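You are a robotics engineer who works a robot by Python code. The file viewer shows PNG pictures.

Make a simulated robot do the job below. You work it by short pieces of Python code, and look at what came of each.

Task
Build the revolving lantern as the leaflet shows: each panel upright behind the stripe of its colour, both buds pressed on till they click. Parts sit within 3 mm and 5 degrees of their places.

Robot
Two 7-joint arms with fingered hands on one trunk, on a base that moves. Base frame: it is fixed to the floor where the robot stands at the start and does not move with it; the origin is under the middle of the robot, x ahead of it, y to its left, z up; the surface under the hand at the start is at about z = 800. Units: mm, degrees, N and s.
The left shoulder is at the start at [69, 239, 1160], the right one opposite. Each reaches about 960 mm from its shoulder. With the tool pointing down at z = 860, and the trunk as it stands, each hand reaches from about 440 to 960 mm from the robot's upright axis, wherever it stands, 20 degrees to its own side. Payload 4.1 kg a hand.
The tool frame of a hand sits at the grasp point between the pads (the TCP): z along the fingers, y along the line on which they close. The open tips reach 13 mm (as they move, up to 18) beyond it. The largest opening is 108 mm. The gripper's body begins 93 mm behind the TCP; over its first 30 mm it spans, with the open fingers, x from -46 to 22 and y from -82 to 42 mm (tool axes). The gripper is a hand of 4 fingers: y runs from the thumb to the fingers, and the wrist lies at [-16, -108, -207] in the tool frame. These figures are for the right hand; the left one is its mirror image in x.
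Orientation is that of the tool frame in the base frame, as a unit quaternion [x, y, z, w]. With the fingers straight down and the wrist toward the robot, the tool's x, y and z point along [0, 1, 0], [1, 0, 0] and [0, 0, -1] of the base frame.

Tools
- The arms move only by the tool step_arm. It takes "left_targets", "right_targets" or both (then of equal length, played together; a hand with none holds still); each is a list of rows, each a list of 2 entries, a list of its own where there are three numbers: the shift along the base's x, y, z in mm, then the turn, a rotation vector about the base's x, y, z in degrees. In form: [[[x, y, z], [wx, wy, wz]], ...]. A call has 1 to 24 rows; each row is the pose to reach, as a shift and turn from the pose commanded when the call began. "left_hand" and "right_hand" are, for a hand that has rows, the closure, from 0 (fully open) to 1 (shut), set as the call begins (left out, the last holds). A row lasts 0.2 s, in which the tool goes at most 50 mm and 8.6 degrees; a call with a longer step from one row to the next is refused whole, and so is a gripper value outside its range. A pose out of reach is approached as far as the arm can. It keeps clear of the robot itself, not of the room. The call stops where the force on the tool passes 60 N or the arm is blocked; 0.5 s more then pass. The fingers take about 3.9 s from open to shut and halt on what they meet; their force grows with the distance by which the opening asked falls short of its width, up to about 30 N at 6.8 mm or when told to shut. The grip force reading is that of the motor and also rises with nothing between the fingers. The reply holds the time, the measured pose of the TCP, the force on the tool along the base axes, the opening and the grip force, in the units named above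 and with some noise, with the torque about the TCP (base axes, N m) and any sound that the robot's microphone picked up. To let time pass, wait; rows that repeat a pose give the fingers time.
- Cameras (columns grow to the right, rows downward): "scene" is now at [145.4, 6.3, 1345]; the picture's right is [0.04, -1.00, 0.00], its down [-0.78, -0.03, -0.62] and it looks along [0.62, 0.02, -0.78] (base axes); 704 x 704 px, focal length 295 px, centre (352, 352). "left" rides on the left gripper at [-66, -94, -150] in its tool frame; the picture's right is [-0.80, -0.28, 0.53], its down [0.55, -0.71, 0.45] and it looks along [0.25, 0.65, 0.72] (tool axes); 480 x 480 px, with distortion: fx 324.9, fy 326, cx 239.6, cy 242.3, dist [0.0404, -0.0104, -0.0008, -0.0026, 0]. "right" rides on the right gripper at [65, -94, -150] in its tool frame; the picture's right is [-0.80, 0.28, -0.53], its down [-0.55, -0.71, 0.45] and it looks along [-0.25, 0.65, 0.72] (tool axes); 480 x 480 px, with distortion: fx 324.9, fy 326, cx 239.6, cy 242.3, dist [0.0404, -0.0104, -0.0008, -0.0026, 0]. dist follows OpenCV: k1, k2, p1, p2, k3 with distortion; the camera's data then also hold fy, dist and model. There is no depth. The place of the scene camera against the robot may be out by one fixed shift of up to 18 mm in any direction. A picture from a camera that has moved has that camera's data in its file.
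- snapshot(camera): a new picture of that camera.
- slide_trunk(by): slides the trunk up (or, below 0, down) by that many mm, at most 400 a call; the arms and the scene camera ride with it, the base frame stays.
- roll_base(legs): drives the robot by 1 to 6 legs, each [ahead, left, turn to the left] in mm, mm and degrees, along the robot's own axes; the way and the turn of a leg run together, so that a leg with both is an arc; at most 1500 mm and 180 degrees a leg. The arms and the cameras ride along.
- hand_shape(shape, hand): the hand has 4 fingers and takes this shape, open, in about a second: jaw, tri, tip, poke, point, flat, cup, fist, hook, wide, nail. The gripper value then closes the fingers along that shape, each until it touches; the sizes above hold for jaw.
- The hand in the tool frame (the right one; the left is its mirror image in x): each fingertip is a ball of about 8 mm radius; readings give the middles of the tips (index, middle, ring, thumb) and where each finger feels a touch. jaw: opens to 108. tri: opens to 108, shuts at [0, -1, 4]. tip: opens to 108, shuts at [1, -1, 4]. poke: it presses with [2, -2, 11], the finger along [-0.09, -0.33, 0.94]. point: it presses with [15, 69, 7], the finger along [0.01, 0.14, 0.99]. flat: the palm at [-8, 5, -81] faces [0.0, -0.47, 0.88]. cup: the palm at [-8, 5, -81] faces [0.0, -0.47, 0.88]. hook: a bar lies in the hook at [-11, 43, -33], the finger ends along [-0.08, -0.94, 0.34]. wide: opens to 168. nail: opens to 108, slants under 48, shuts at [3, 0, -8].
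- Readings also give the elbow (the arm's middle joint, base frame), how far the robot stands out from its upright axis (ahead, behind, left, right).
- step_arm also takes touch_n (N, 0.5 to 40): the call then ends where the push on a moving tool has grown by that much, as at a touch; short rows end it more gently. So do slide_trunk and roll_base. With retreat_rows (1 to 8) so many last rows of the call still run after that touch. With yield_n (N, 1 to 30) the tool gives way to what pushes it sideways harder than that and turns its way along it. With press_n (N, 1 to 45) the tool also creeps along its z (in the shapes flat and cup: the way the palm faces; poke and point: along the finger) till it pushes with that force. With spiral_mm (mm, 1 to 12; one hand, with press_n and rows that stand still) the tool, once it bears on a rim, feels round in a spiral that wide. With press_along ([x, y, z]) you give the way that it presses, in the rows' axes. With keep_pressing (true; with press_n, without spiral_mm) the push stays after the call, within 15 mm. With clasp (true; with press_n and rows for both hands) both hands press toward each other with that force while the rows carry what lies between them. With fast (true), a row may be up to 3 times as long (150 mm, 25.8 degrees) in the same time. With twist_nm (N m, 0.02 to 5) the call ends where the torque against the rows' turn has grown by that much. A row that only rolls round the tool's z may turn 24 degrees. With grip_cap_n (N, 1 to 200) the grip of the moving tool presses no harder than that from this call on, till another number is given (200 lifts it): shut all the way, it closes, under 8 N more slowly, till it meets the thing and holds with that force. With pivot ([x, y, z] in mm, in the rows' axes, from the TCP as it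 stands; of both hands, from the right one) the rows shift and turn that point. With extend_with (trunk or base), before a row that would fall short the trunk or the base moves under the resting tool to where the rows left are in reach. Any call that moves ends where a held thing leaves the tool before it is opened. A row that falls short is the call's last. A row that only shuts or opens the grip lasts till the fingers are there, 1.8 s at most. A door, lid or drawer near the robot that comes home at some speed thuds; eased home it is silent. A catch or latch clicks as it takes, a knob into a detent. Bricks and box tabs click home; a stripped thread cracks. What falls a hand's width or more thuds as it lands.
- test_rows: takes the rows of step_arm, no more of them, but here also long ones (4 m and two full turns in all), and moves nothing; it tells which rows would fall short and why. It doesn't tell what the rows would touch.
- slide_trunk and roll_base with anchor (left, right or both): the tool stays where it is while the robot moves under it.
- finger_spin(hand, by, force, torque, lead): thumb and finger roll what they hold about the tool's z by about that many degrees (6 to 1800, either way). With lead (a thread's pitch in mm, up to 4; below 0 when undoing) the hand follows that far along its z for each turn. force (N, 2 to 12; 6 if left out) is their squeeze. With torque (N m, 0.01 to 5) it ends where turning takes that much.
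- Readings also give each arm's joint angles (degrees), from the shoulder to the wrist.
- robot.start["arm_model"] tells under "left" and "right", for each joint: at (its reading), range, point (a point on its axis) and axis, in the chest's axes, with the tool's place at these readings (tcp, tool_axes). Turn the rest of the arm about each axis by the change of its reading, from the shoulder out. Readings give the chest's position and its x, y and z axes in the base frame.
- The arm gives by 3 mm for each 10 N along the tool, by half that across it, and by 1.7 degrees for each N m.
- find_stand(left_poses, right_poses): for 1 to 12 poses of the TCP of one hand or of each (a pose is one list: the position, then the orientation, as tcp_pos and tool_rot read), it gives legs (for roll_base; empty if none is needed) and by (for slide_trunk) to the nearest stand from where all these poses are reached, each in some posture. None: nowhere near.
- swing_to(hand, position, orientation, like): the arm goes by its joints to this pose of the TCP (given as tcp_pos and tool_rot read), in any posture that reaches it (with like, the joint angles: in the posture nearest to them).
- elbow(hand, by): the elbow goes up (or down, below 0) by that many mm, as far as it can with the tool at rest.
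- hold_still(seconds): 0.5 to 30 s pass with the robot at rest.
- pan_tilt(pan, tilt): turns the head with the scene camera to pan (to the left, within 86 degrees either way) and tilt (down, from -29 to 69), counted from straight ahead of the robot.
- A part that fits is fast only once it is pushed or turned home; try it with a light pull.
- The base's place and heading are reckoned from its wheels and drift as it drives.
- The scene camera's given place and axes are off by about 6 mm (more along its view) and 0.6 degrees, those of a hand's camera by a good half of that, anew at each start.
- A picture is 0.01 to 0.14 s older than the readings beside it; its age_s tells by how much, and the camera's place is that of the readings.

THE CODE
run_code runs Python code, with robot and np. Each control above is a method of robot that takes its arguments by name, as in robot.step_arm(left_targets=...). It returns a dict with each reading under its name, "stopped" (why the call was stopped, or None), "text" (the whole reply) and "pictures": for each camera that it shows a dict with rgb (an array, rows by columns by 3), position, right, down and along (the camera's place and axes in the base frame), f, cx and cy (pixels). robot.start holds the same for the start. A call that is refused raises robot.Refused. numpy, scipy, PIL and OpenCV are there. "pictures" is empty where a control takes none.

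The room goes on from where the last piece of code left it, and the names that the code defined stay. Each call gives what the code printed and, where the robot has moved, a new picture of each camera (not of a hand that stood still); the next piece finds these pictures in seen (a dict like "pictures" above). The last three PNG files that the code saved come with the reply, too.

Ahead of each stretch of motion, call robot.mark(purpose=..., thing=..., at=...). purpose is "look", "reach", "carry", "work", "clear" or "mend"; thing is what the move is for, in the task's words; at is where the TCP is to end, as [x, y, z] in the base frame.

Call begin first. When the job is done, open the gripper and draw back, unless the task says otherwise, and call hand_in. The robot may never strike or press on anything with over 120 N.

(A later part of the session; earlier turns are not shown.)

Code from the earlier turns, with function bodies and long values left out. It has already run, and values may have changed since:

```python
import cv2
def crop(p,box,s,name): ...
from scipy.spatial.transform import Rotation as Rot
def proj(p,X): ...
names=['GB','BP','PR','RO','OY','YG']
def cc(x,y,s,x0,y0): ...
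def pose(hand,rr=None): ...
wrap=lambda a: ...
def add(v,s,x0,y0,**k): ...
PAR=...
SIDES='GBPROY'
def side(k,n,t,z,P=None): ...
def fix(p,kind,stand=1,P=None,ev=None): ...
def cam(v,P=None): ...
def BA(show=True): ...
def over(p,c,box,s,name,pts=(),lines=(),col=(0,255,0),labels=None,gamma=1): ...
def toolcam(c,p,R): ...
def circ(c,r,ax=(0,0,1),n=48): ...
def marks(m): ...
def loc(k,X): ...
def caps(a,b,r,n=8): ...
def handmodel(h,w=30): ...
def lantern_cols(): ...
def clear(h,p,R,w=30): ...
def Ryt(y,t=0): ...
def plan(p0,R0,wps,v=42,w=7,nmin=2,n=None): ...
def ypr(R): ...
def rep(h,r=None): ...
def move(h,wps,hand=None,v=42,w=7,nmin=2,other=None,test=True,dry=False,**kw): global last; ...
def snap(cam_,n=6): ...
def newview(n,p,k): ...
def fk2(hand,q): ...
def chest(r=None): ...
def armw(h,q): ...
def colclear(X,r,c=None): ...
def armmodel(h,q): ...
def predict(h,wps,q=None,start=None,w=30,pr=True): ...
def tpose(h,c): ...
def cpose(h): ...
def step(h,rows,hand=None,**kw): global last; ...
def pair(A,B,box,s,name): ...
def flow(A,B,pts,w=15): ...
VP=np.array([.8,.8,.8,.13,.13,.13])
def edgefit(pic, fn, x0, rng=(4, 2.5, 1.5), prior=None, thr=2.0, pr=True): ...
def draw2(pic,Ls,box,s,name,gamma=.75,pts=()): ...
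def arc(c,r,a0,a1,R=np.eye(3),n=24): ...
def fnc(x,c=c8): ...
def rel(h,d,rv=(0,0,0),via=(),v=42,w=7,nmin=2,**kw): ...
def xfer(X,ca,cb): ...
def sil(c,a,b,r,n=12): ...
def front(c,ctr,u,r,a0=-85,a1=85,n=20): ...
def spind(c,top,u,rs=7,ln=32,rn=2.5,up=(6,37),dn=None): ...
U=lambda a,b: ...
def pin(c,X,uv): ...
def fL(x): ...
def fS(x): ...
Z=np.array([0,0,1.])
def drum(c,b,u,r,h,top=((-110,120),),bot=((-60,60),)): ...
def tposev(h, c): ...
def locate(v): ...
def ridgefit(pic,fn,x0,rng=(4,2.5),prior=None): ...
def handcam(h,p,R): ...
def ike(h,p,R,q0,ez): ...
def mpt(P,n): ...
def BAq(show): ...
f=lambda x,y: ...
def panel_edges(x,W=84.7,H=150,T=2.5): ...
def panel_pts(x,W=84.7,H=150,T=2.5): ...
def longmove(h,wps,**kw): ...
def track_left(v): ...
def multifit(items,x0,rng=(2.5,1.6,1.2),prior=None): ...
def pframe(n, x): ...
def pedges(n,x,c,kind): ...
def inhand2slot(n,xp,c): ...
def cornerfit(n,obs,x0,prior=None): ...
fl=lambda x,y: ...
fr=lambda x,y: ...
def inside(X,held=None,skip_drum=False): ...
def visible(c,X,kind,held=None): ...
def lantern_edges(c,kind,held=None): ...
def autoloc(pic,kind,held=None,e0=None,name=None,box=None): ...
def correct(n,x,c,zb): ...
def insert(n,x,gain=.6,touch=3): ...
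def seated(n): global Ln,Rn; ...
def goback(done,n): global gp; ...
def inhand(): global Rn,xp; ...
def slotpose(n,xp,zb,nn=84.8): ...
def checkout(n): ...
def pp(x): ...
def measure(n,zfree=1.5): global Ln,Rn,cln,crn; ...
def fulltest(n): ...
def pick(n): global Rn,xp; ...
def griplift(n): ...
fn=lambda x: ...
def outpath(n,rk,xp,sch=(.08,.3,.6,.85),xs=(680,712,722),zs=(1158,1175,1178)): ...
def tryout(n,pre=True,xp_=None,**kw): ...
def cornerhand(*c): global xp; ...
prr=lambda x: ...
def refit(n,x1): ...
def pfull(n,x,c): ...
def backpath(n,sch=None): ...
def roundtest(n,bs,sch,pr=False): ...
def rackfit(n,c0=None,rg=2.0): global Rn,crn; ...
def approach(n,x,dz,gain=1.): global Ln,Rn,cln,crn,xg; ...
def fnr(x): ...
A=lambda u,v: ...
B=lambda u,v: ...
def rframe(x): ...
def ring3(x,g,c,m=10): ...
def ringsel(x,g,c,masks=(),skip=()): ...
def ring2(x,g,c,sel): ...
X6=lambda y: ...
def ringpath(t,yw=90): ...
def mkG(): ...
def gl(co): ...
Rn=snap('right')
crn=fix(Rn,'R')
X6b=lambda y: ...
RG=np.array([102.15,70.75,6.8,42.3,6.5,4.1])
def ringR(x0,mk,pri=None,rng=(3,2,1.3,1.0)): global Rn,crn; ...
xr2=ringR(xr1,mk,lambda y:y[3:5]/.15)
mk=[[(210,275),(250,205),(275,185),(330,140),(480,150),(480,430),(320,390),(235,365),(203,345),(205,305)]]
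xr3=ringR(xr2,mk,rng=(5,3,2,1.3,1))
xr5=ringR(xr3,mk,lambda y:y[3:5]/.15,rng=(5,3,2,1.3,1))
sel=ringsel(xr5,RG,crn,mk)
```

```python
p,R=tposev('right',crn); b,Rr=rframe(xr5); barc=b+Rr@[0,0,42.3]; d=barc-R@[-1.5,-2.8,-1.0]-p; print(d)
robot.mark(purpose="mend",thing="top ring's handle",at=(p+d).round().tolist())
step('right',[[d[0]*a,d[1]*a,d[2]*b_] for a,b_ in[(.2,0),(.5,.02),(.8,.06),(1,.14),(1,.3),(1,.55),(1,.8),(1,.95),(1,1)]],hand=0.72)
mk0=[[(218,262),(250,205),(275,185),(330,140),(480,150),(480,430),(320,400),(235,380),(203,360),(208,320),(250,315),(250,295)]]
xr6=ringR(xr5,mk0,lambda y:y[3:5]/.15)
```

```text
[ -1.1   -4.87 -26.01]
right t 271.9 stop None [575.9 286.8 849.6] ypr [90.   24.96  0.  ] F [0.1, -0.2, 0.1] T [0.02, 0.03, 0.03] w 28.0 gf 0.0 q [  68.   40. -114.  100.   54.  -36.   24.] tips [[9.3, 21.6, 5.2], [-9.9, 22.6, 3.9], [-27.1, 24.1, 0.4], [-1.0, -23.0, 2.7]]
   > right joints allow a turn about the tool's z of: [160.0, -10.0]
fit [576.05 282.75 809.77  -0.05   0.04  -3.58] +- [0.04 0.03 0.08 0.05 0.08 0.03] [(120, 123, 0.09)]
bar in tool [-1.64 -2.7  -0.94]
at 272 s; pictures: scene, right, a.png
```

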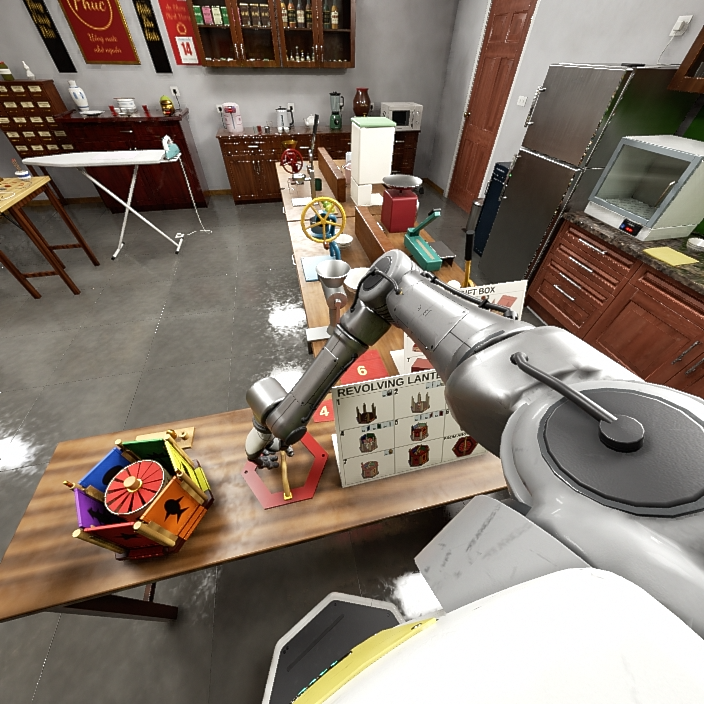

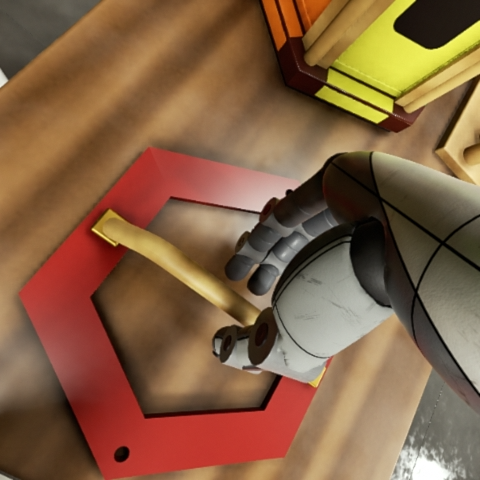

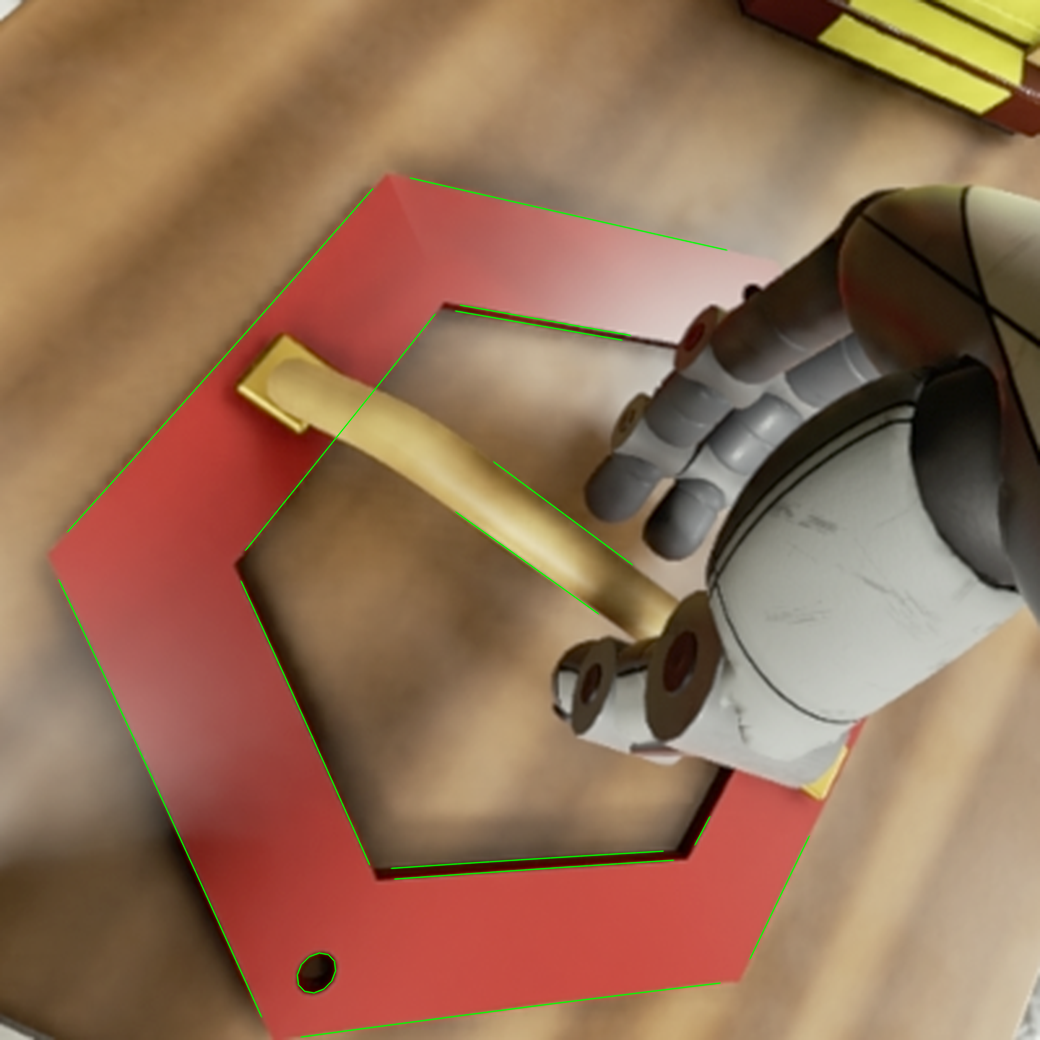

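```python
step('right',[[0,0,0]],hand=1.0,grip_cap_n=12)
xr7=ringR(xr6,mk,rng=(5,3,2,1.3,1))
```

```text
right t 273.8 stop None [576.  286.9 849.4] ypr [90.   24.96  0.  ] F [-0.2, -0.2, 0.8] T [0.01, 0.04, 0.02] w 5.5 gf 12.2 q [  68.   40. -114.  100.   54.  -36.   24.] tips [[8.5, 7.7, 4.3], [-9.5, 6.8, 4.2], [-27.4, 4.5, 0.4], [0.5, -16.0, 3.2]]
   > left_mean force: [0.05, -0.02, -0.07]
   > right_mean force: [0.17, 0.04, 0.15]
   > right_touch: [[8.1, 3.1, 3.1], [-9.8, 1.1, 2.8], [-26.5, -0.3, 1.9], [-0.8, -10.9, 2.1]]
   > right joints allow a turn about the tool's z of: [160.0, -10.0]
fit [576.27 281.62 809.71  -0.07   0.07  -6.21] +- [0.05 0.03 0.08 0.06 0.09 0.03] [(119, 119, 0.1)]
bar in tool [-1.75 -3.85 -0.54]
at 274 s; pictures: scene, right, a.png
```

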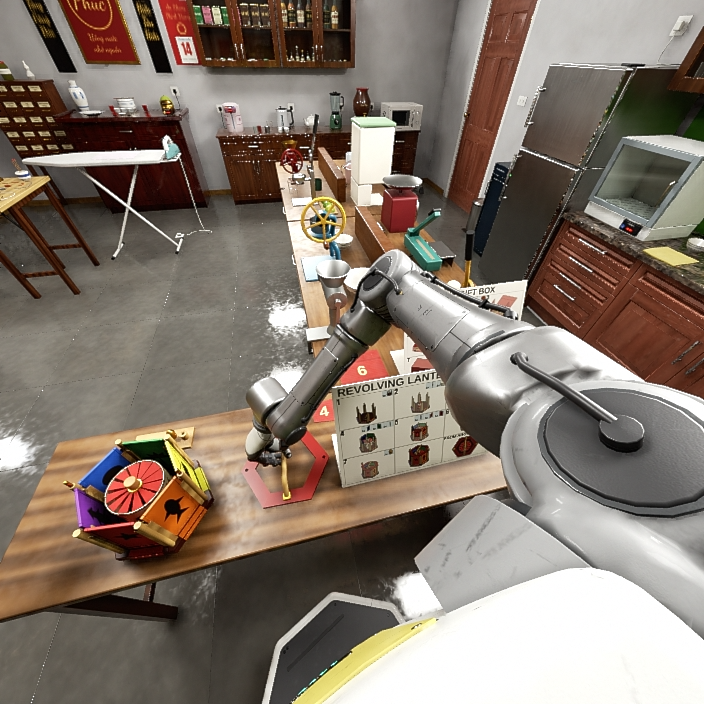

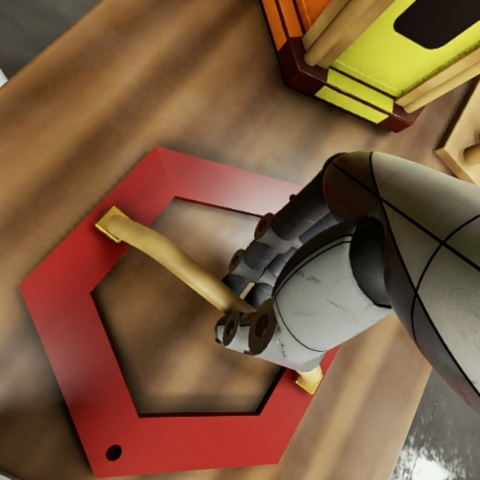

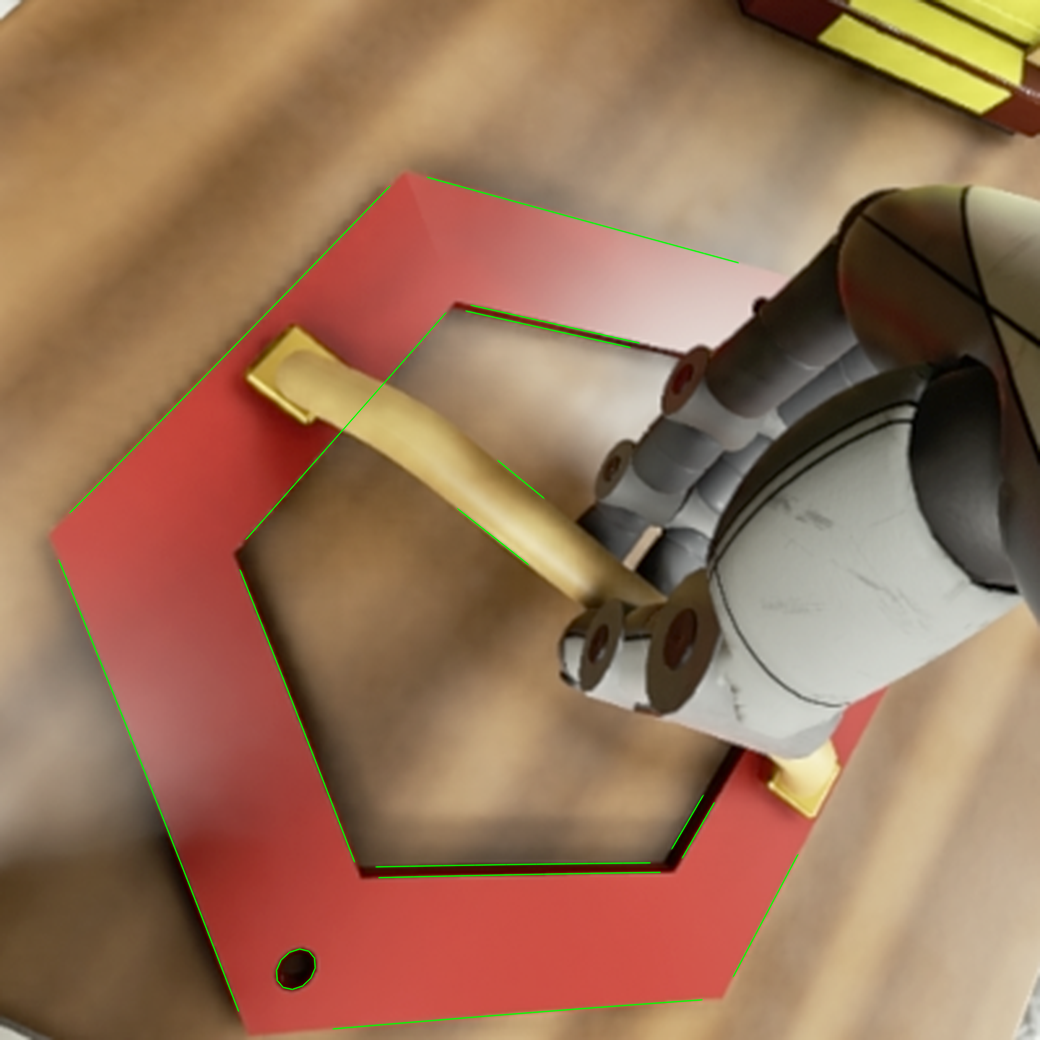

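```python
robot.mark(purpose="carry",thing="top ring",at=[553,588,1028])
step('right',[[0,0,z] for z in (2,6,12,20,26,30)])
xr8=ringR(xr7+[0,0,30,0,0,0],mk,rng=(8,5,3,2,1.3,1))
```

```text
right t 275.5 stop None [576.7 285.7 881. ] ypr [90.12 24.96  0.03] F [0.7, -0.6, -1.6] T [-0.02, 0.0, 0.0] w 4.6 gf 11.9 q [  70.   42. -113.  105.   56.  -38.   24.] tips [[8.9, 8.0, 4.4], [-9.8, 7.5, 4.8], [-27.8, 5.9, 1.2], [-0.5, -17.2, 2.4]]
   > right_touch: [[10.2, 3.6, 3.5], [-9.1, 1.3, 3.4], [-27.2, 0.4, 1.0], [-1.2, -11.6, 3.5]]
   > right joints allow a turn about the tool's z of: [150.0, -10.0]
fit [576.12 282.68 838.4   -0.01   0.28  -4.93] +- [0.05 0.03 0.09 0.07 0.09 0.04] [(117, 119, 0.19)]
bar in tool [-1.54 -4.11 -0.48]
at 275 s; pictures: scene, right, a.png
```

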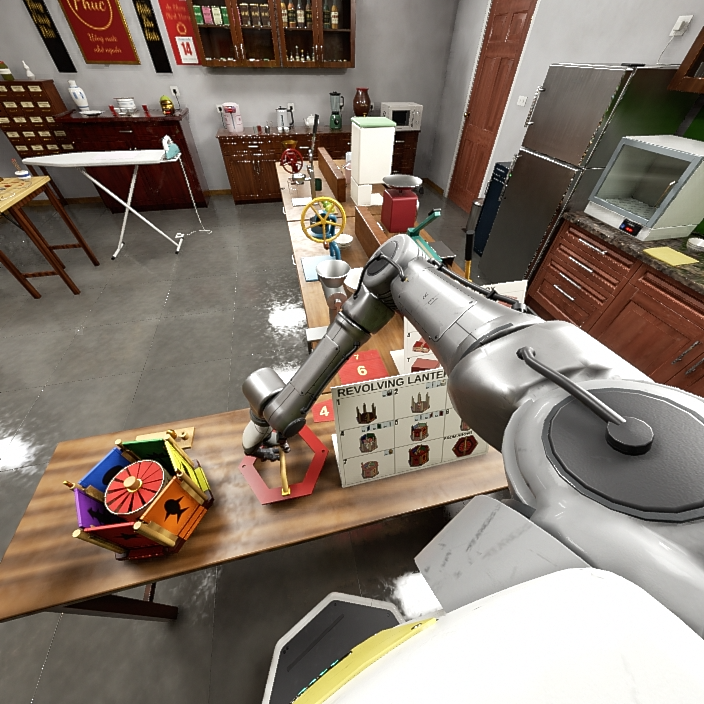

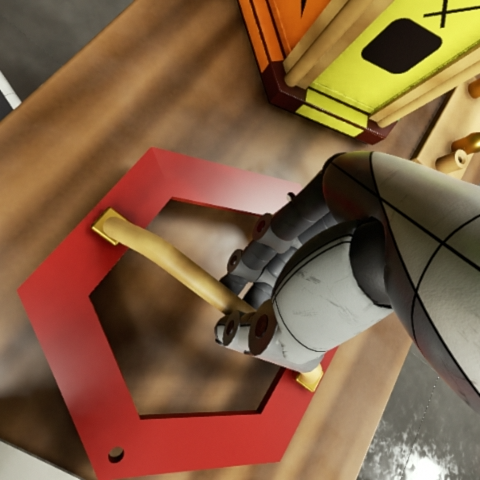

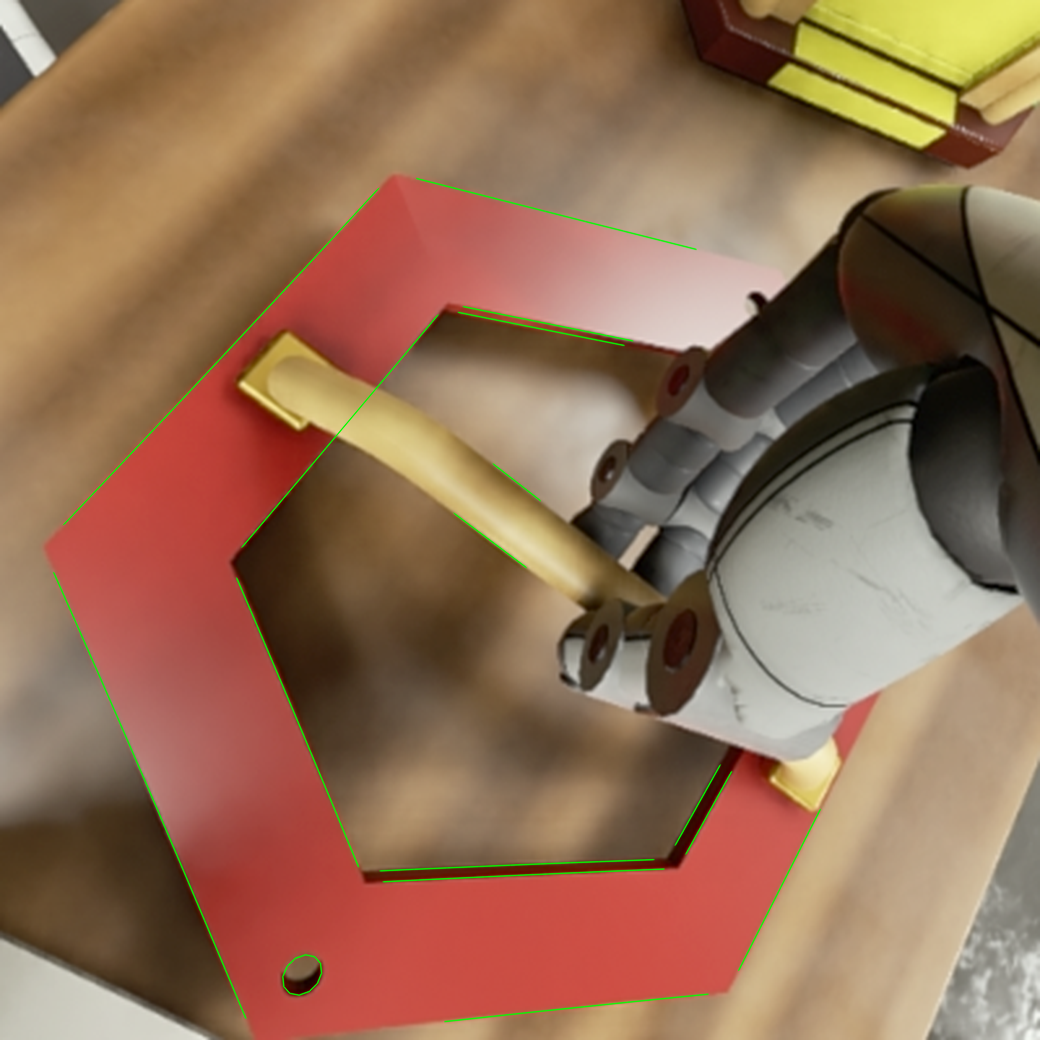

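```python
def ringdelta(x,xt,c):
    p,R=tposev('right',c); b,Rr=rframe(x); b1,R1=rframe(xt); dR=R1@Rr.T
    return b1+dR@(p-b)-p,np.degrees(Rot.from_matrix(dR).as_rotvec())
xt=np.array([*PAR['c'][:2],1011,0,0,PAR['c'][2]])
d,rv=ringdelta(xr8,xt,crn); print(d,rv)
p0,R0=pose('right'); RR=lambda a:Rot.from_rotvec(np.radians(rv*a)).as_matrix()@R0
P_=[(p0+[0,22,45],RR(0)),(p0+[-3,32,150],RR(.1)),(p0+[-8,85,200],RR(.4)),(p0+d+[2,-35,24],RR(.95)),(p0+d,RR(1))]
predict('right',P_,w=12)
move('right',P_,v=30)
Rn=snap('right'); Ln=snap('left'); crn=fix(Rn,'R'); cln=fix(Ln,'L')
draw2(Rn,ring2(xt,RG,crn,ringsel(xt,RG,crn,mk)),(0,80,400,480),2.6,'a.png'); draw2(Ln,ring2(xt,RG,cln,ringsel(xt,RG,cln)),(200,0,480,290),3.8,'b.png')
```

```text
[-22.51 301.4  172.59] [-0.03 -0.27 -4.49]
  pred [577. 308. 926.] [  76.   42. -112.  108.   62.  -40.   24.] elbow [ 590.   26. 1370.] arm 201 hand 89 leaflet 82
  pred [ 574.  318. 1031.] [  87.   48. -109.  118.   71.  -45.   24.] elbow [ 593.   17. 1448.] arm 216 hand 89 leaflet 118
  pred [ 569.  371. 1081.] [  92.   43. -105.  116.   80.  -48.   25.] elbow [ 593.   57. 1478.] arm 284 hand 103 leaflet 201
  pred [ 556.  552. 1078.] [ 94.  17. -99.  87.  91. -54.  22.] elbow [ 558.  223. 1444.] arm 270 hand 64 leaflet 268
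  pred [ 554.  587. 1054.] [ 92.  10. -98.  77.  92. -54.  19.] elbow [ 539.  258. 1417.] arm 258 hand 73 leaflet 293
right t 279.6 stop None [ 553.9  587.4 1051.1] ypr [85.32 24.94 -0.45] F [0.5, 0.2, -0.7] T [0.05, 0.02, 0.01] w 4.0 gf 11.8 q [ 92.  11. -99.  79.  91. -53.  21.] tips [[8.9, 8.0, 4.4], [-9.8, 7.5, 4.8], [-27.1, 4.8, 0.9], [0.0, -14.8, 2.8]]
   > right_touch: [[9.4, 2.7, 2.9], [-8.6, 0.8, 3.0], [-26.5, -0.1, 2.3], [-1.1, -11.4, 2.7]]
   > right joints allow a turn about the tool's z of: [80.0, -50.0]
at 280 s; pictures: scene, right, a.png, b.png
```

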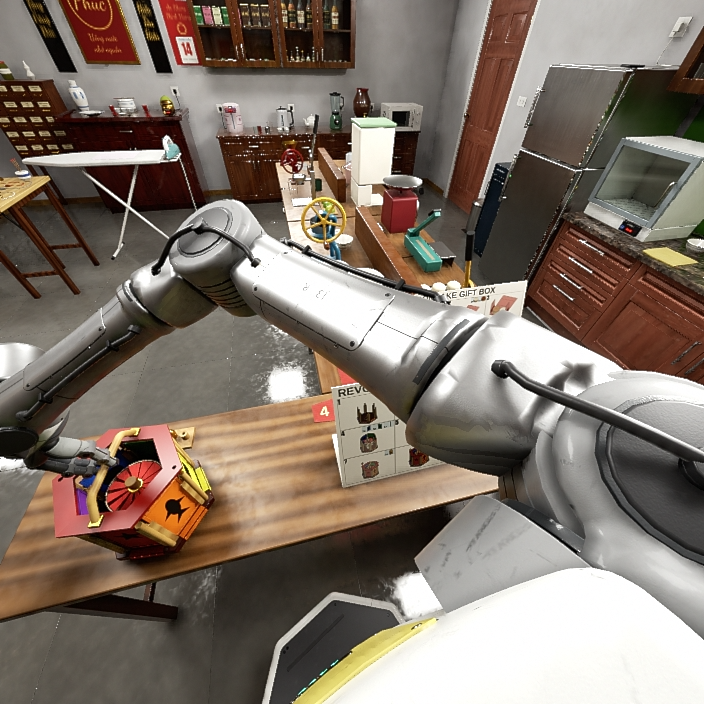

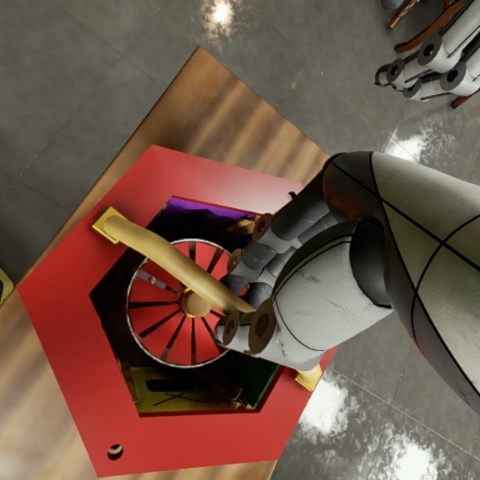

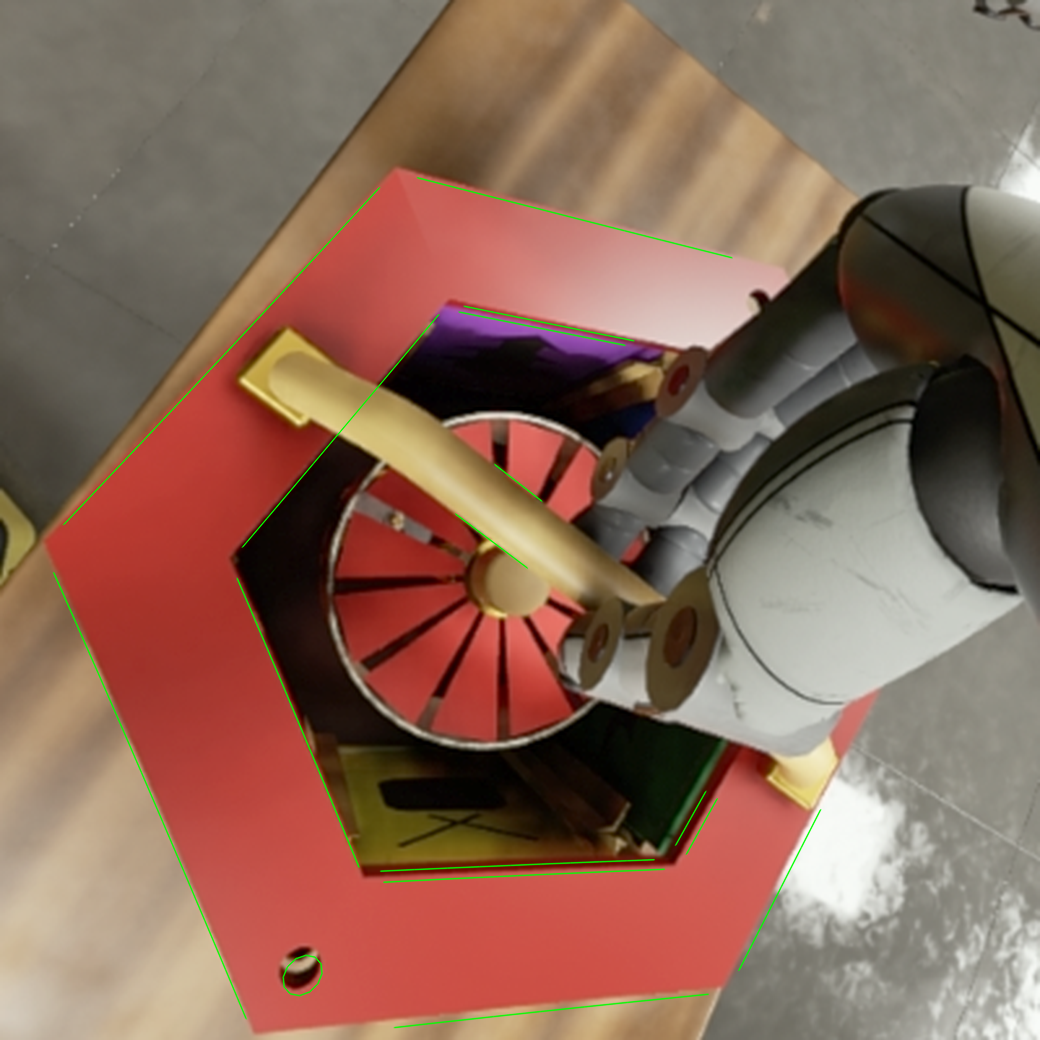

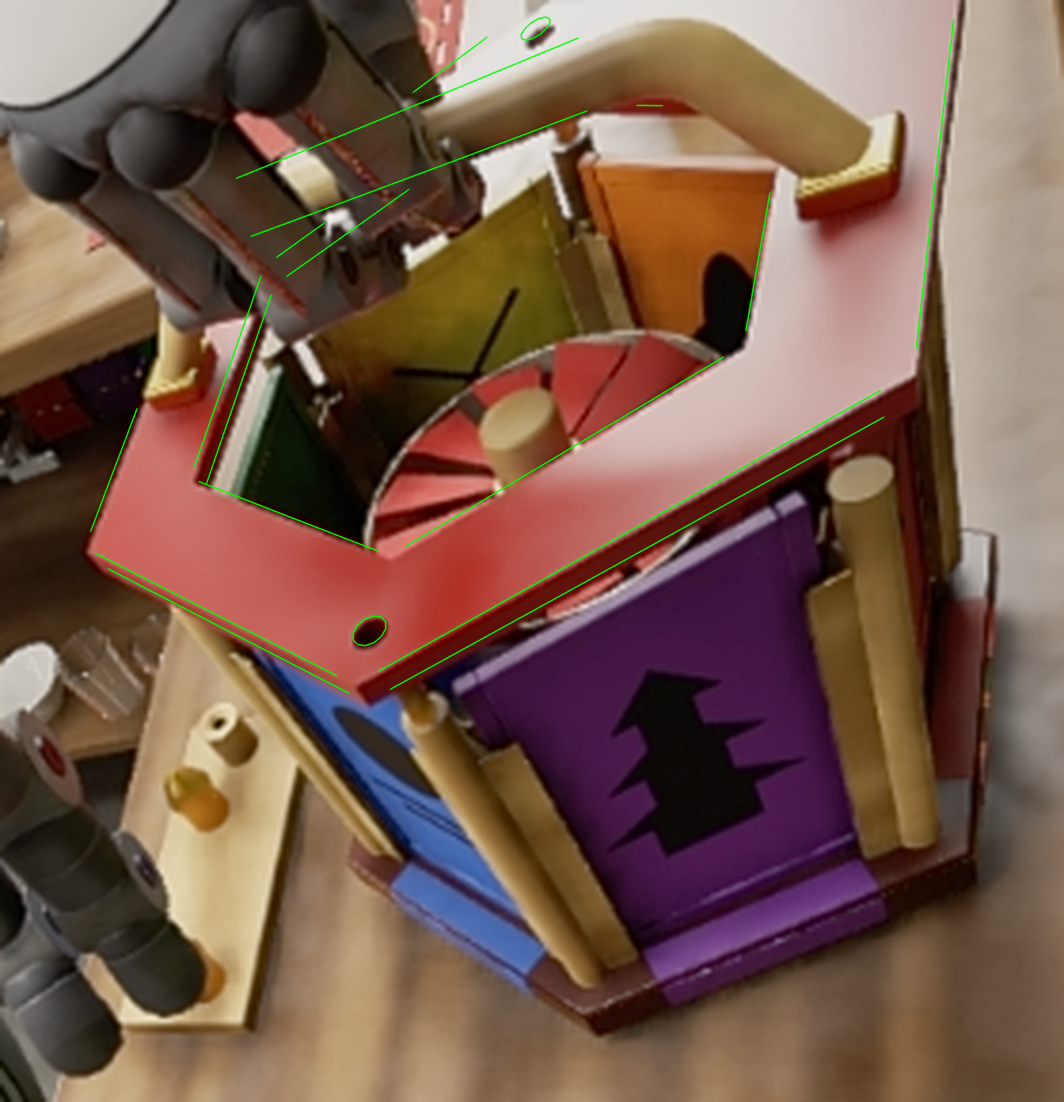

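```python
def ringocc(x,c,X):
    b,Rr=rframe(x); o=(X-b)@Rr; v=Rr.T@(c['position']-b); occ=np.zeros(len(X),bool); N6=np.array([[np.cos(a),np.sin(a)] for a in np.radians(60*np.arange(6))])
    for z in (1.5,-3.4,-8):
        s=(z-o[:,2])/(v[2]-o[:,2]); q=o+s[:,None]*(v-o); h=(q[:,:2]@N6.T).max(1); occ|=(s>0)&(h<RG[0]+2)&(h>RG[1]-2)
    return occ
def inmask(u,masks): return np.array([any(cv2.pointPolygonTest(np.array(M,np.float32),(float(a),float(b_)),False)>=0 for M in masks) for a,b_ in u],bool)
def autoloc2(pic,kind,x,masks=(),e0=None,rng=(2.4,1.6,1.2),sig=1.):
    e=np.zeros(6) if e0 is None else e0; c=fix(pic,kind,ev=e); zt=PAR['geo'][1]; ni,no,hw,zp=PAR['st']; E0=[]
    for n_ in names:
        X=mpt(PAR,n_); v=c['position']-X; v[2]=0; v/=np.linalg.norm(v); w=np.cross(Z,v); Rm=np.c_[v,w,Z]
        E0.append(arc(X,5.9,-100,100,Rm,12) if n_ in('BP','OY') else arc(X,5.9,-180,180,Rm,21))
        for s in(1,-1):
            E0.append(np.linspace(X-[0,0,2],X-[0,0,16],5)+5.9*s*w)
            if n_ in('BP','OY'): E0.append(np.linspace(X+[0,0,7],X+[0,0,16],4)+3.2*s*w)
    for k in SIDES:
        E0.append(np.linspace(side(k,ni,-hw+3,zp),side(k,ni,hw-3,zp),16))
        for s in(1,-1): E0.append(np.linspace(side(k,ni+3.5,s*hw,zp),side(k,no-2.5,s*hw,zp),5))
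    E=[]; N=pic['rgb'].shape[0]
    for X in E0:
        d=c['position']-X; D=np.linalg.norm(d,axis=1); s=np.arange(0,260,1.5); Q=X[:,None]+s[None,:,None]*(d/D[:,None])[:,None]
        m=inside(Q,None); first=(~m).argmax(1); m=m&(np.arange(len(s))[None]>first[:,None])&(s[None]<D[:,None]); u=proj(c,X)
        ok=~m.any(1)&(first<12)&(u.min(1)>4)&(u.max(1)<N-5)&~inmask(u,masks)
        if x is not None: ok&=~ringocc(x,c,X)
        idx=np.where(ok)[0]
        for run in np.split(idx,np.where(np.diff(idx)>1)[0]+1):
            if len(run)>=3: E.append(X[run])
    fn=lambda e:[proj(fix(pic,kind,ev=e),x_) for x_ in E]
    e=multifit([(pic,fn)],e,rng=rng,prior=lambda e:e/VP/sig)
    return fix(pic,kind,ev=e),fn(e)
mL=[[cc(*u,3.8,200,0) for u in[(-200,-20),(430,-20),(500,200),(420,290),(290,350),(170,340),(-200,100)]]]
mS=[[(0,380),(70,420),(95,440),(120,455),(115,475),(80,482),(0,475)]]
Sn=snap('scene',6); Ln=snap('left',6)
cln,El=autoloc2(Ln,'L',xt,mL); csn,Es=autoloc2(Sn,'S',xt,mS)
sL=ringsel(xt,RG,cln,mL,skip=(24,25)); sS=ringsel(xt,RG,csn,mS,skip=(24,25))
xL=multifit([(Ln,lambda y:ring2(y,RG,cln,sL))],xt,rng=(3,2,1.4,1.1))
xLS=multifit([(Ln,lambda y:ring2(y,RG,cln,sL)),(Sn,lambda y:ring2(y,RG,csn,sS))],xL,rng=(2,1.4,1.1))
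def holes(x):
    b,Rr=rframe(x); return [(b+Rr@[0,s*103.16,-RG[2]]-mpt(PAR,k)).round(2) for s,k in((1,'BPp'),(-1,'OYp'))]
print(holes(xL),holes(xLS))
draw2(Ln,ring2(xLS,RG,cln,sL)+El,(200,0,480,290),3.8,'a.png'); draw2(Sn,ring2(xLS,RG,csn,sS)+Es,(40,410,230,570),6,'b.png'); crop(Rn,(95,430,140,475),20,'c.png')
```

```text
fit [ 0.42  0.16  0.11  0.06 -0.13  0.06] +- [0.3  0.27 0.2  0.04 0.04 0.04] [(133, 147, 0.12)]
fit [ 0.29 -6.02 -7.32 -0.06  0.18 -0.64] +- [0.8  1.35 1.39 0.08 0.07 0.09] [(110, 129, 0.27)]
fit [ 553.24  584.82 1009.88    0.55    0.24   -9.57] +- [0.08 0.19 0.16 0.05 0.07 0.05] [(110, 122, 0.14)]
fit [ 552.96  585.34 1010.23    0.72    0.19   -9.5 ] +- [0.06 0.06 0.07 0.05 0.06 0.05] [(116, 122, 0.19), (129, 148, 0.21)]
[array([-0.06,  0.89,  6.71]), array([-0.55,  0.98,  4.73])] [array([-0.46,  1.44,  7.36]), array([-0.7 ,  1.5 ,  4.78])]
at 280 s; pictures: a.png, b.png, c.png
```

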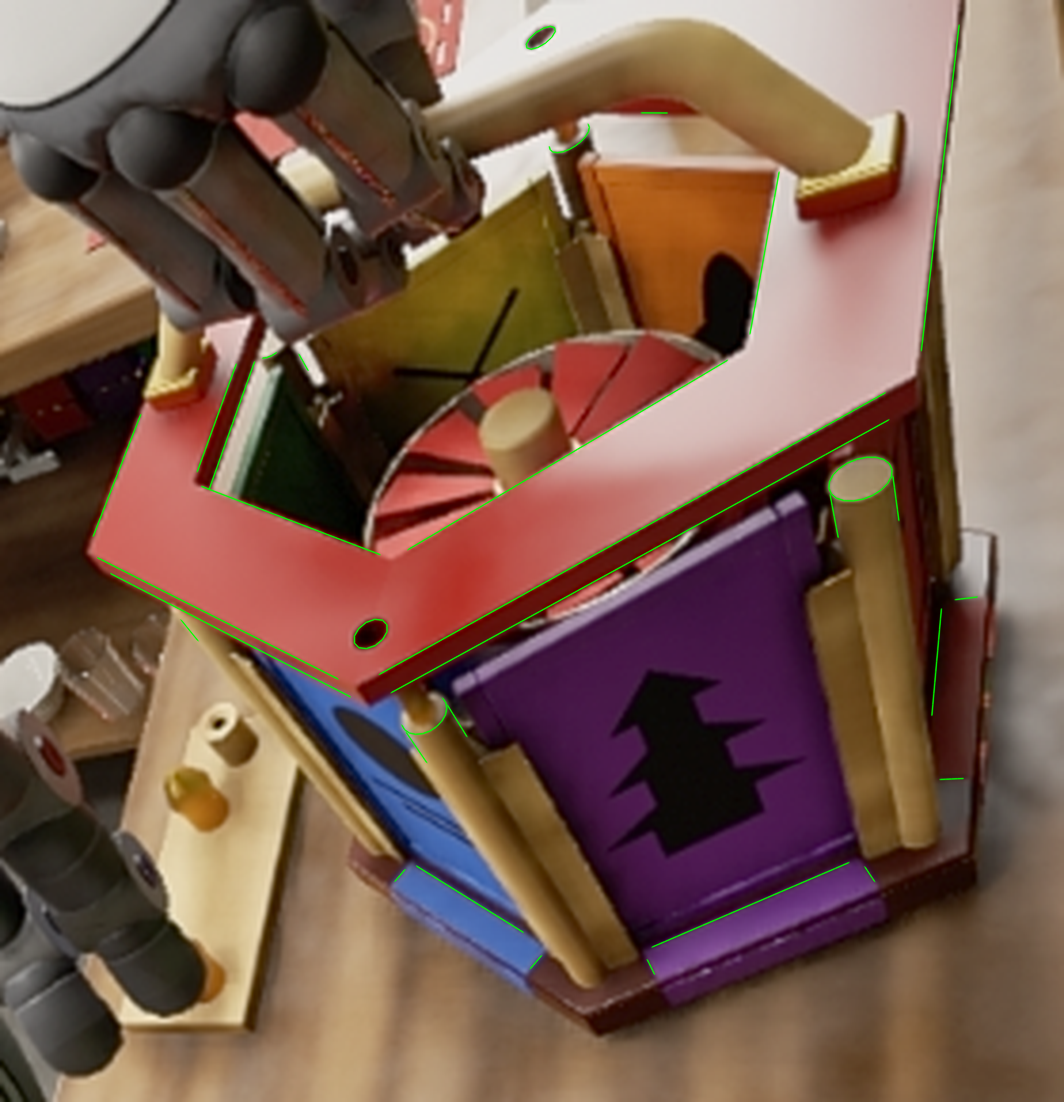

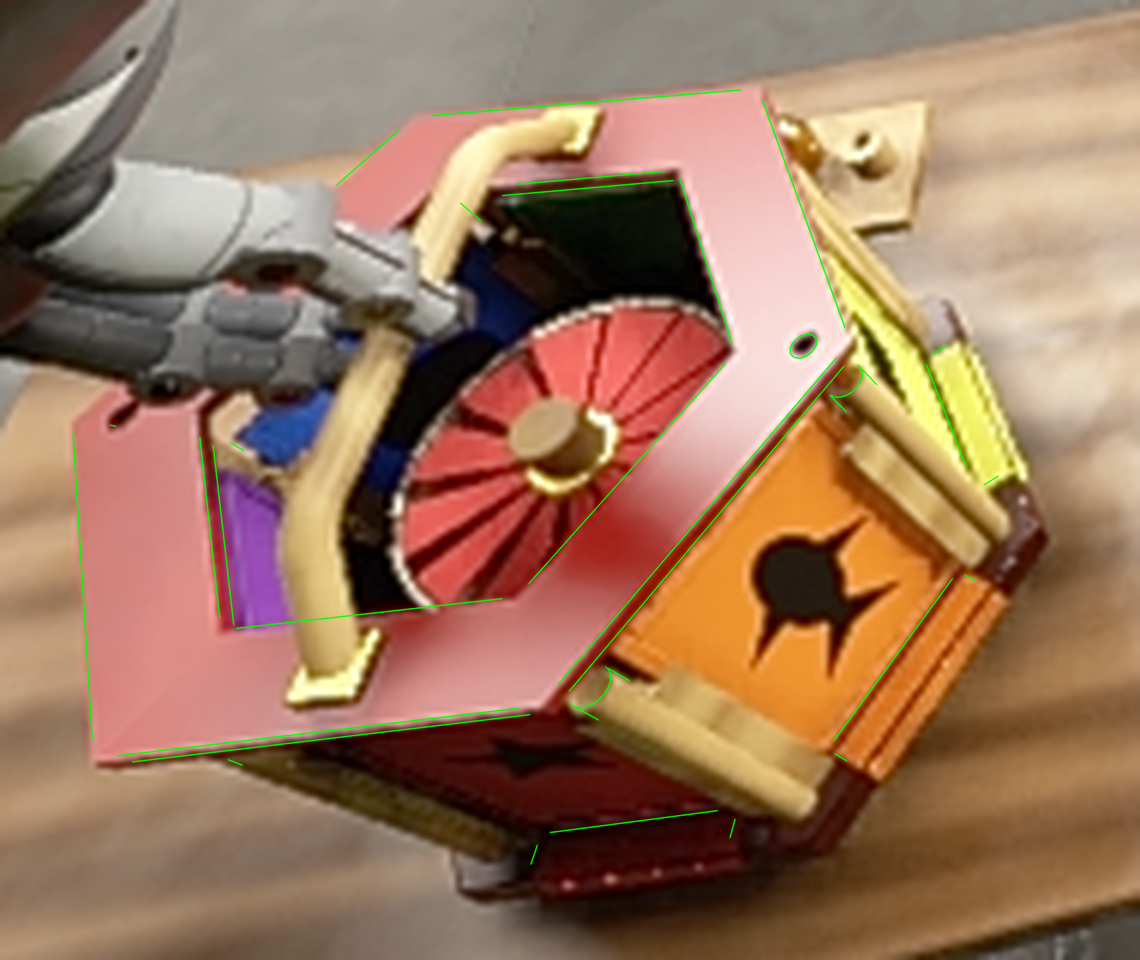

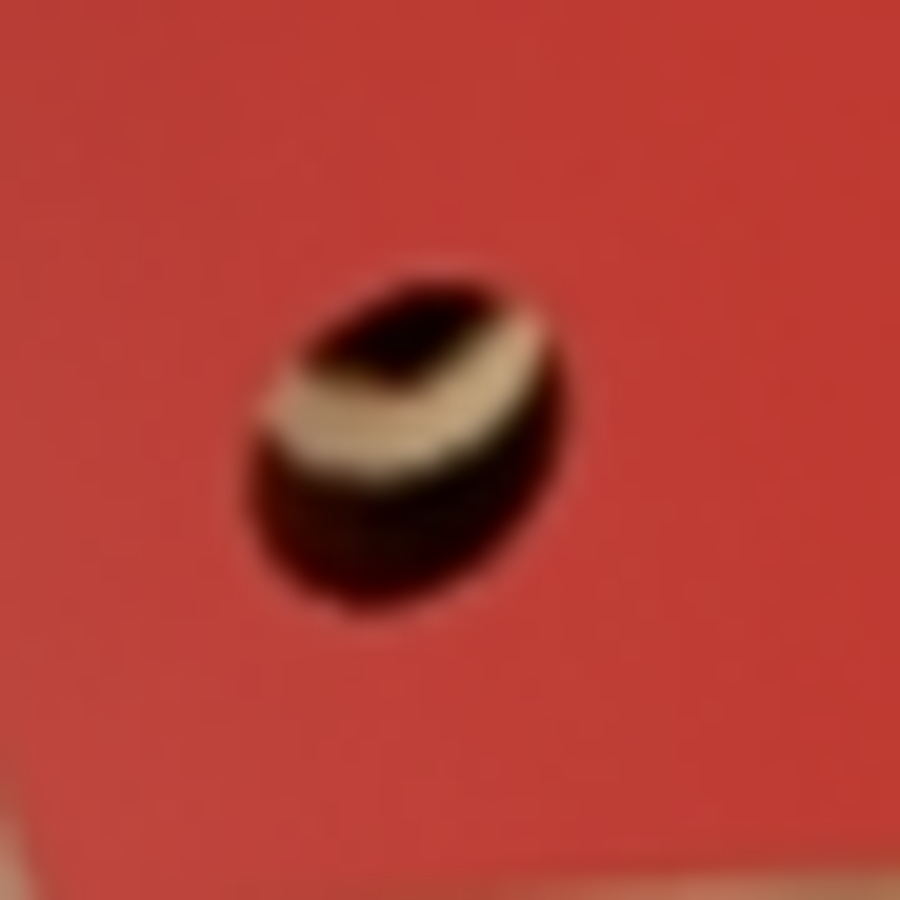

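```python
xR=ringR(xt,mk,rng=(4,3,2,1.3,1))
def recam(c,xfrom,xto):
    b,Rr=rframe(xfrom); b1,R1=rframe(xto); dR=R1@Rr.T; q=dict(c); q['position']=b1+dR@(c['position']-b)
    for k in('right','down','along'): q[k]=dR@c[k]
    return q
cr2=recam(crn,xR,xL); Pn=mpt(PAR,'OYp'); b,Rr=rframe(xL); hb_=b+Rr@[0,-103.16,-RG[2]]
ring_=lambda X,r:proj(cr2,X+r*np.c_[np.cos(np.linspace(0,2*np.pi,33)),np.sin(np.linspace(0,2*np.pi,33)),np.zeros(33)])
draw2(Rn,[ring_(Pn,2.0),ring_(Pn-[0,0,1.5],3.2),ring_(hb_,4.2),ring_(hb_+Rr@[0,0,RG[2]],4.2)],(95,430,140,475),20,'a.png')
draw2(Rn,[ring_(np.array([*PAR['c'][:2],946.]),r_) for r_ in(52,)]+[ring_(np.array([*PAR['c'][:2],969.]),9.5)],(110,225,260,380),6,'b.png')
```

```text
fit [ 553.16  584.53 1010.51    0.72    0.36   -9.69] +- [0.05 0.04 0.08 0.07 0.09 0.04] [(118, 119, 0.1)]
bar in tool [-1.58 -4.05 -0.31]
at 280 s; pictures: a.png, b.png
```

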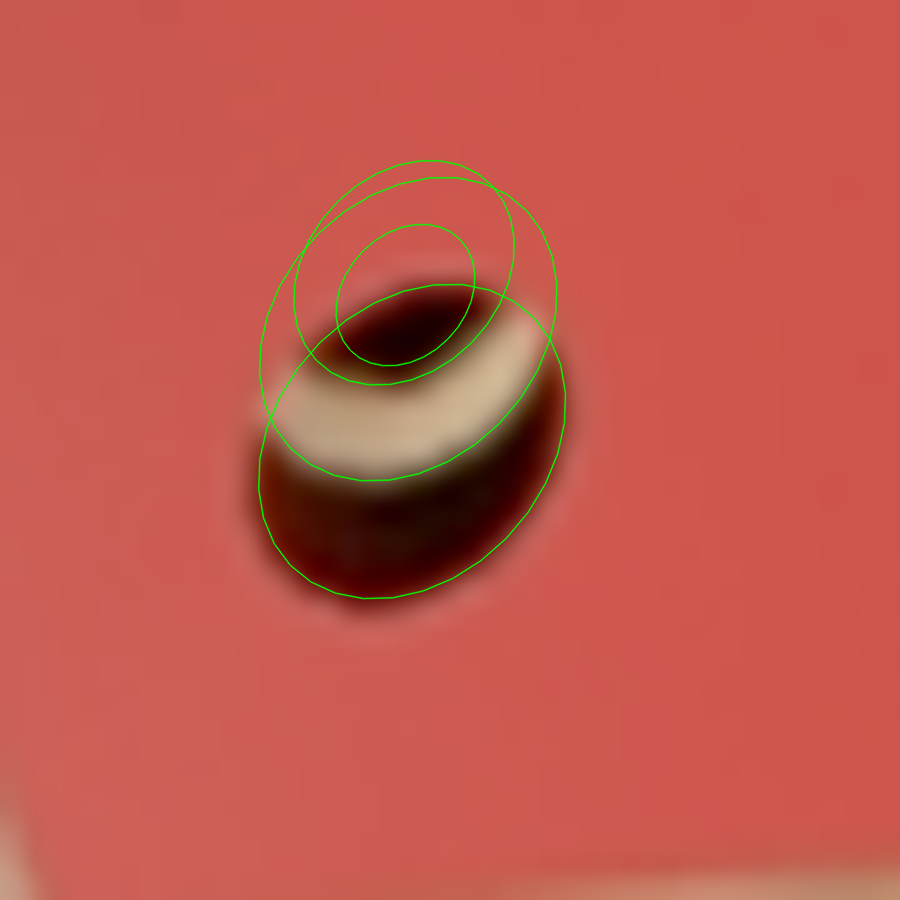

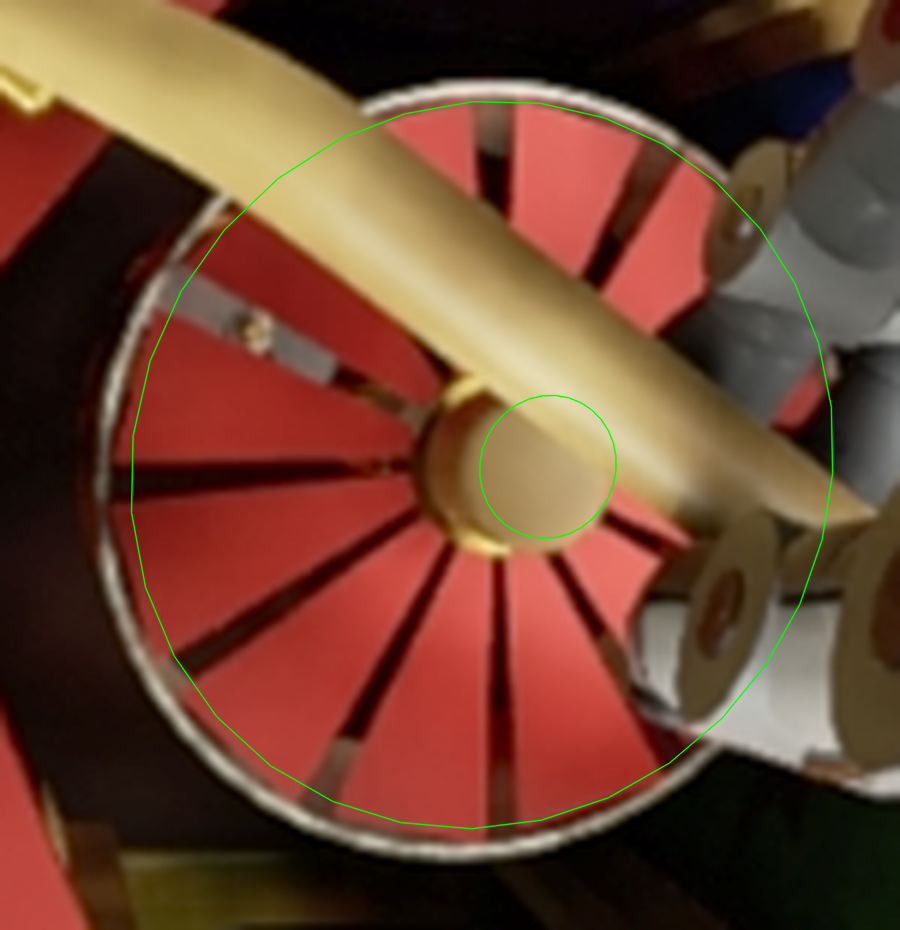

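```python
xm=xL.copy(); xm[1]+=.15; xm[3:5]=(xL[3:5]+xR[3:5])/2
xt2=np.array([*PAR['c'][:2],xm[2],0,0,PAR['c'][2]]); d,rv=ringdelta(xm,xt2,cr2); print(d,rv)
step('right',[[d[0]*a,d[1]*a,-z,*(rv*a)] for a,z in[(.6,.5),(1,1.5),(1,3),(1,5),(1,7),(1,9),(1,11)]],touch_n=2.5)
def ringL(x0):
    global Ln,cln
    Ln=snap('left',6); cln,El=autoloc2(Ln,'L',x0,mL); sL=ringsel(x0,RG,cln,mL,skip=(24,25))
    x=multifit([(Ln,lambda y:ring2(y,RG,cln,sL))],x0,rng=(3,2,1.4,1.1)); print(holes(x))
    draw2(Ln,ring2(x,RG,cln,sL)+El,(200,0,480,290),3.8,'b.png'); return x
mL=[[cc(*u,3.8,200,0) for u in[(-200,-20),(440,-20),(520,230),(440,335),(310,395),(190,385),(-200,130)]]]
xL2=ringL(xt2-[0,0,11,0,0,0]); xR2=ringR(xL2,mk,rng=(4,3,2,1.3,1))
```

```text
[ 0.14 -0.54 -0.04] [-0.67 -0.19  0.14]
right t 281.5 stop None [ 552.1  589.5 1040.8] ypr [85.22 25.76 -0.86] F [-0.3, -0.7, -2.0] T [0.04, 0.0, 0.01] w 4.0 gf 11.6 q [ 92.  10. -99.  77.  90. -53.  21.] tips [[8.9, 8.0, 4.4], [-9.8, 7.5, 4.8], [-28.1, 4.6, 0.6], [0.0, -14.8, 2.8]]
   > right_touch: [[10.4, 3.2, 2.4], [-9.4, 0.6, 3.2], [-28.1, 0.2, 1.1], [-1.2, -10.7, 3.1]]
   > right joints allow a turn about the tool's z of: [70.0, -40.0]
fit [-0.09  0.61 -0.39  0.08 -0.11 -0.04] +- [0.41 0.4  0.32 0.05 0.05 0.05] [(94, 101, 0.13)]
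fit [553.6  584.93 999.58  -0.21  -0.    -9.74] +- [0.08 0.19 0.16 0.05 0.07 0.06] [(112, 130, 0.14)]
[array([ 0.61,  0.85, -4.96]), array([-0.47,  1.04, -4.2 ])]
fit [553.27 584.38 999.25   0.13   0.29  -9.83] +- [0.05 0.04 0.09 0.08 0.09 0.04] [(118, 121, 0.11)]
bar in tool [-1.65 -4.09 -0.25]
at 281 s; pictures: scene, right, b.png, a.png
```

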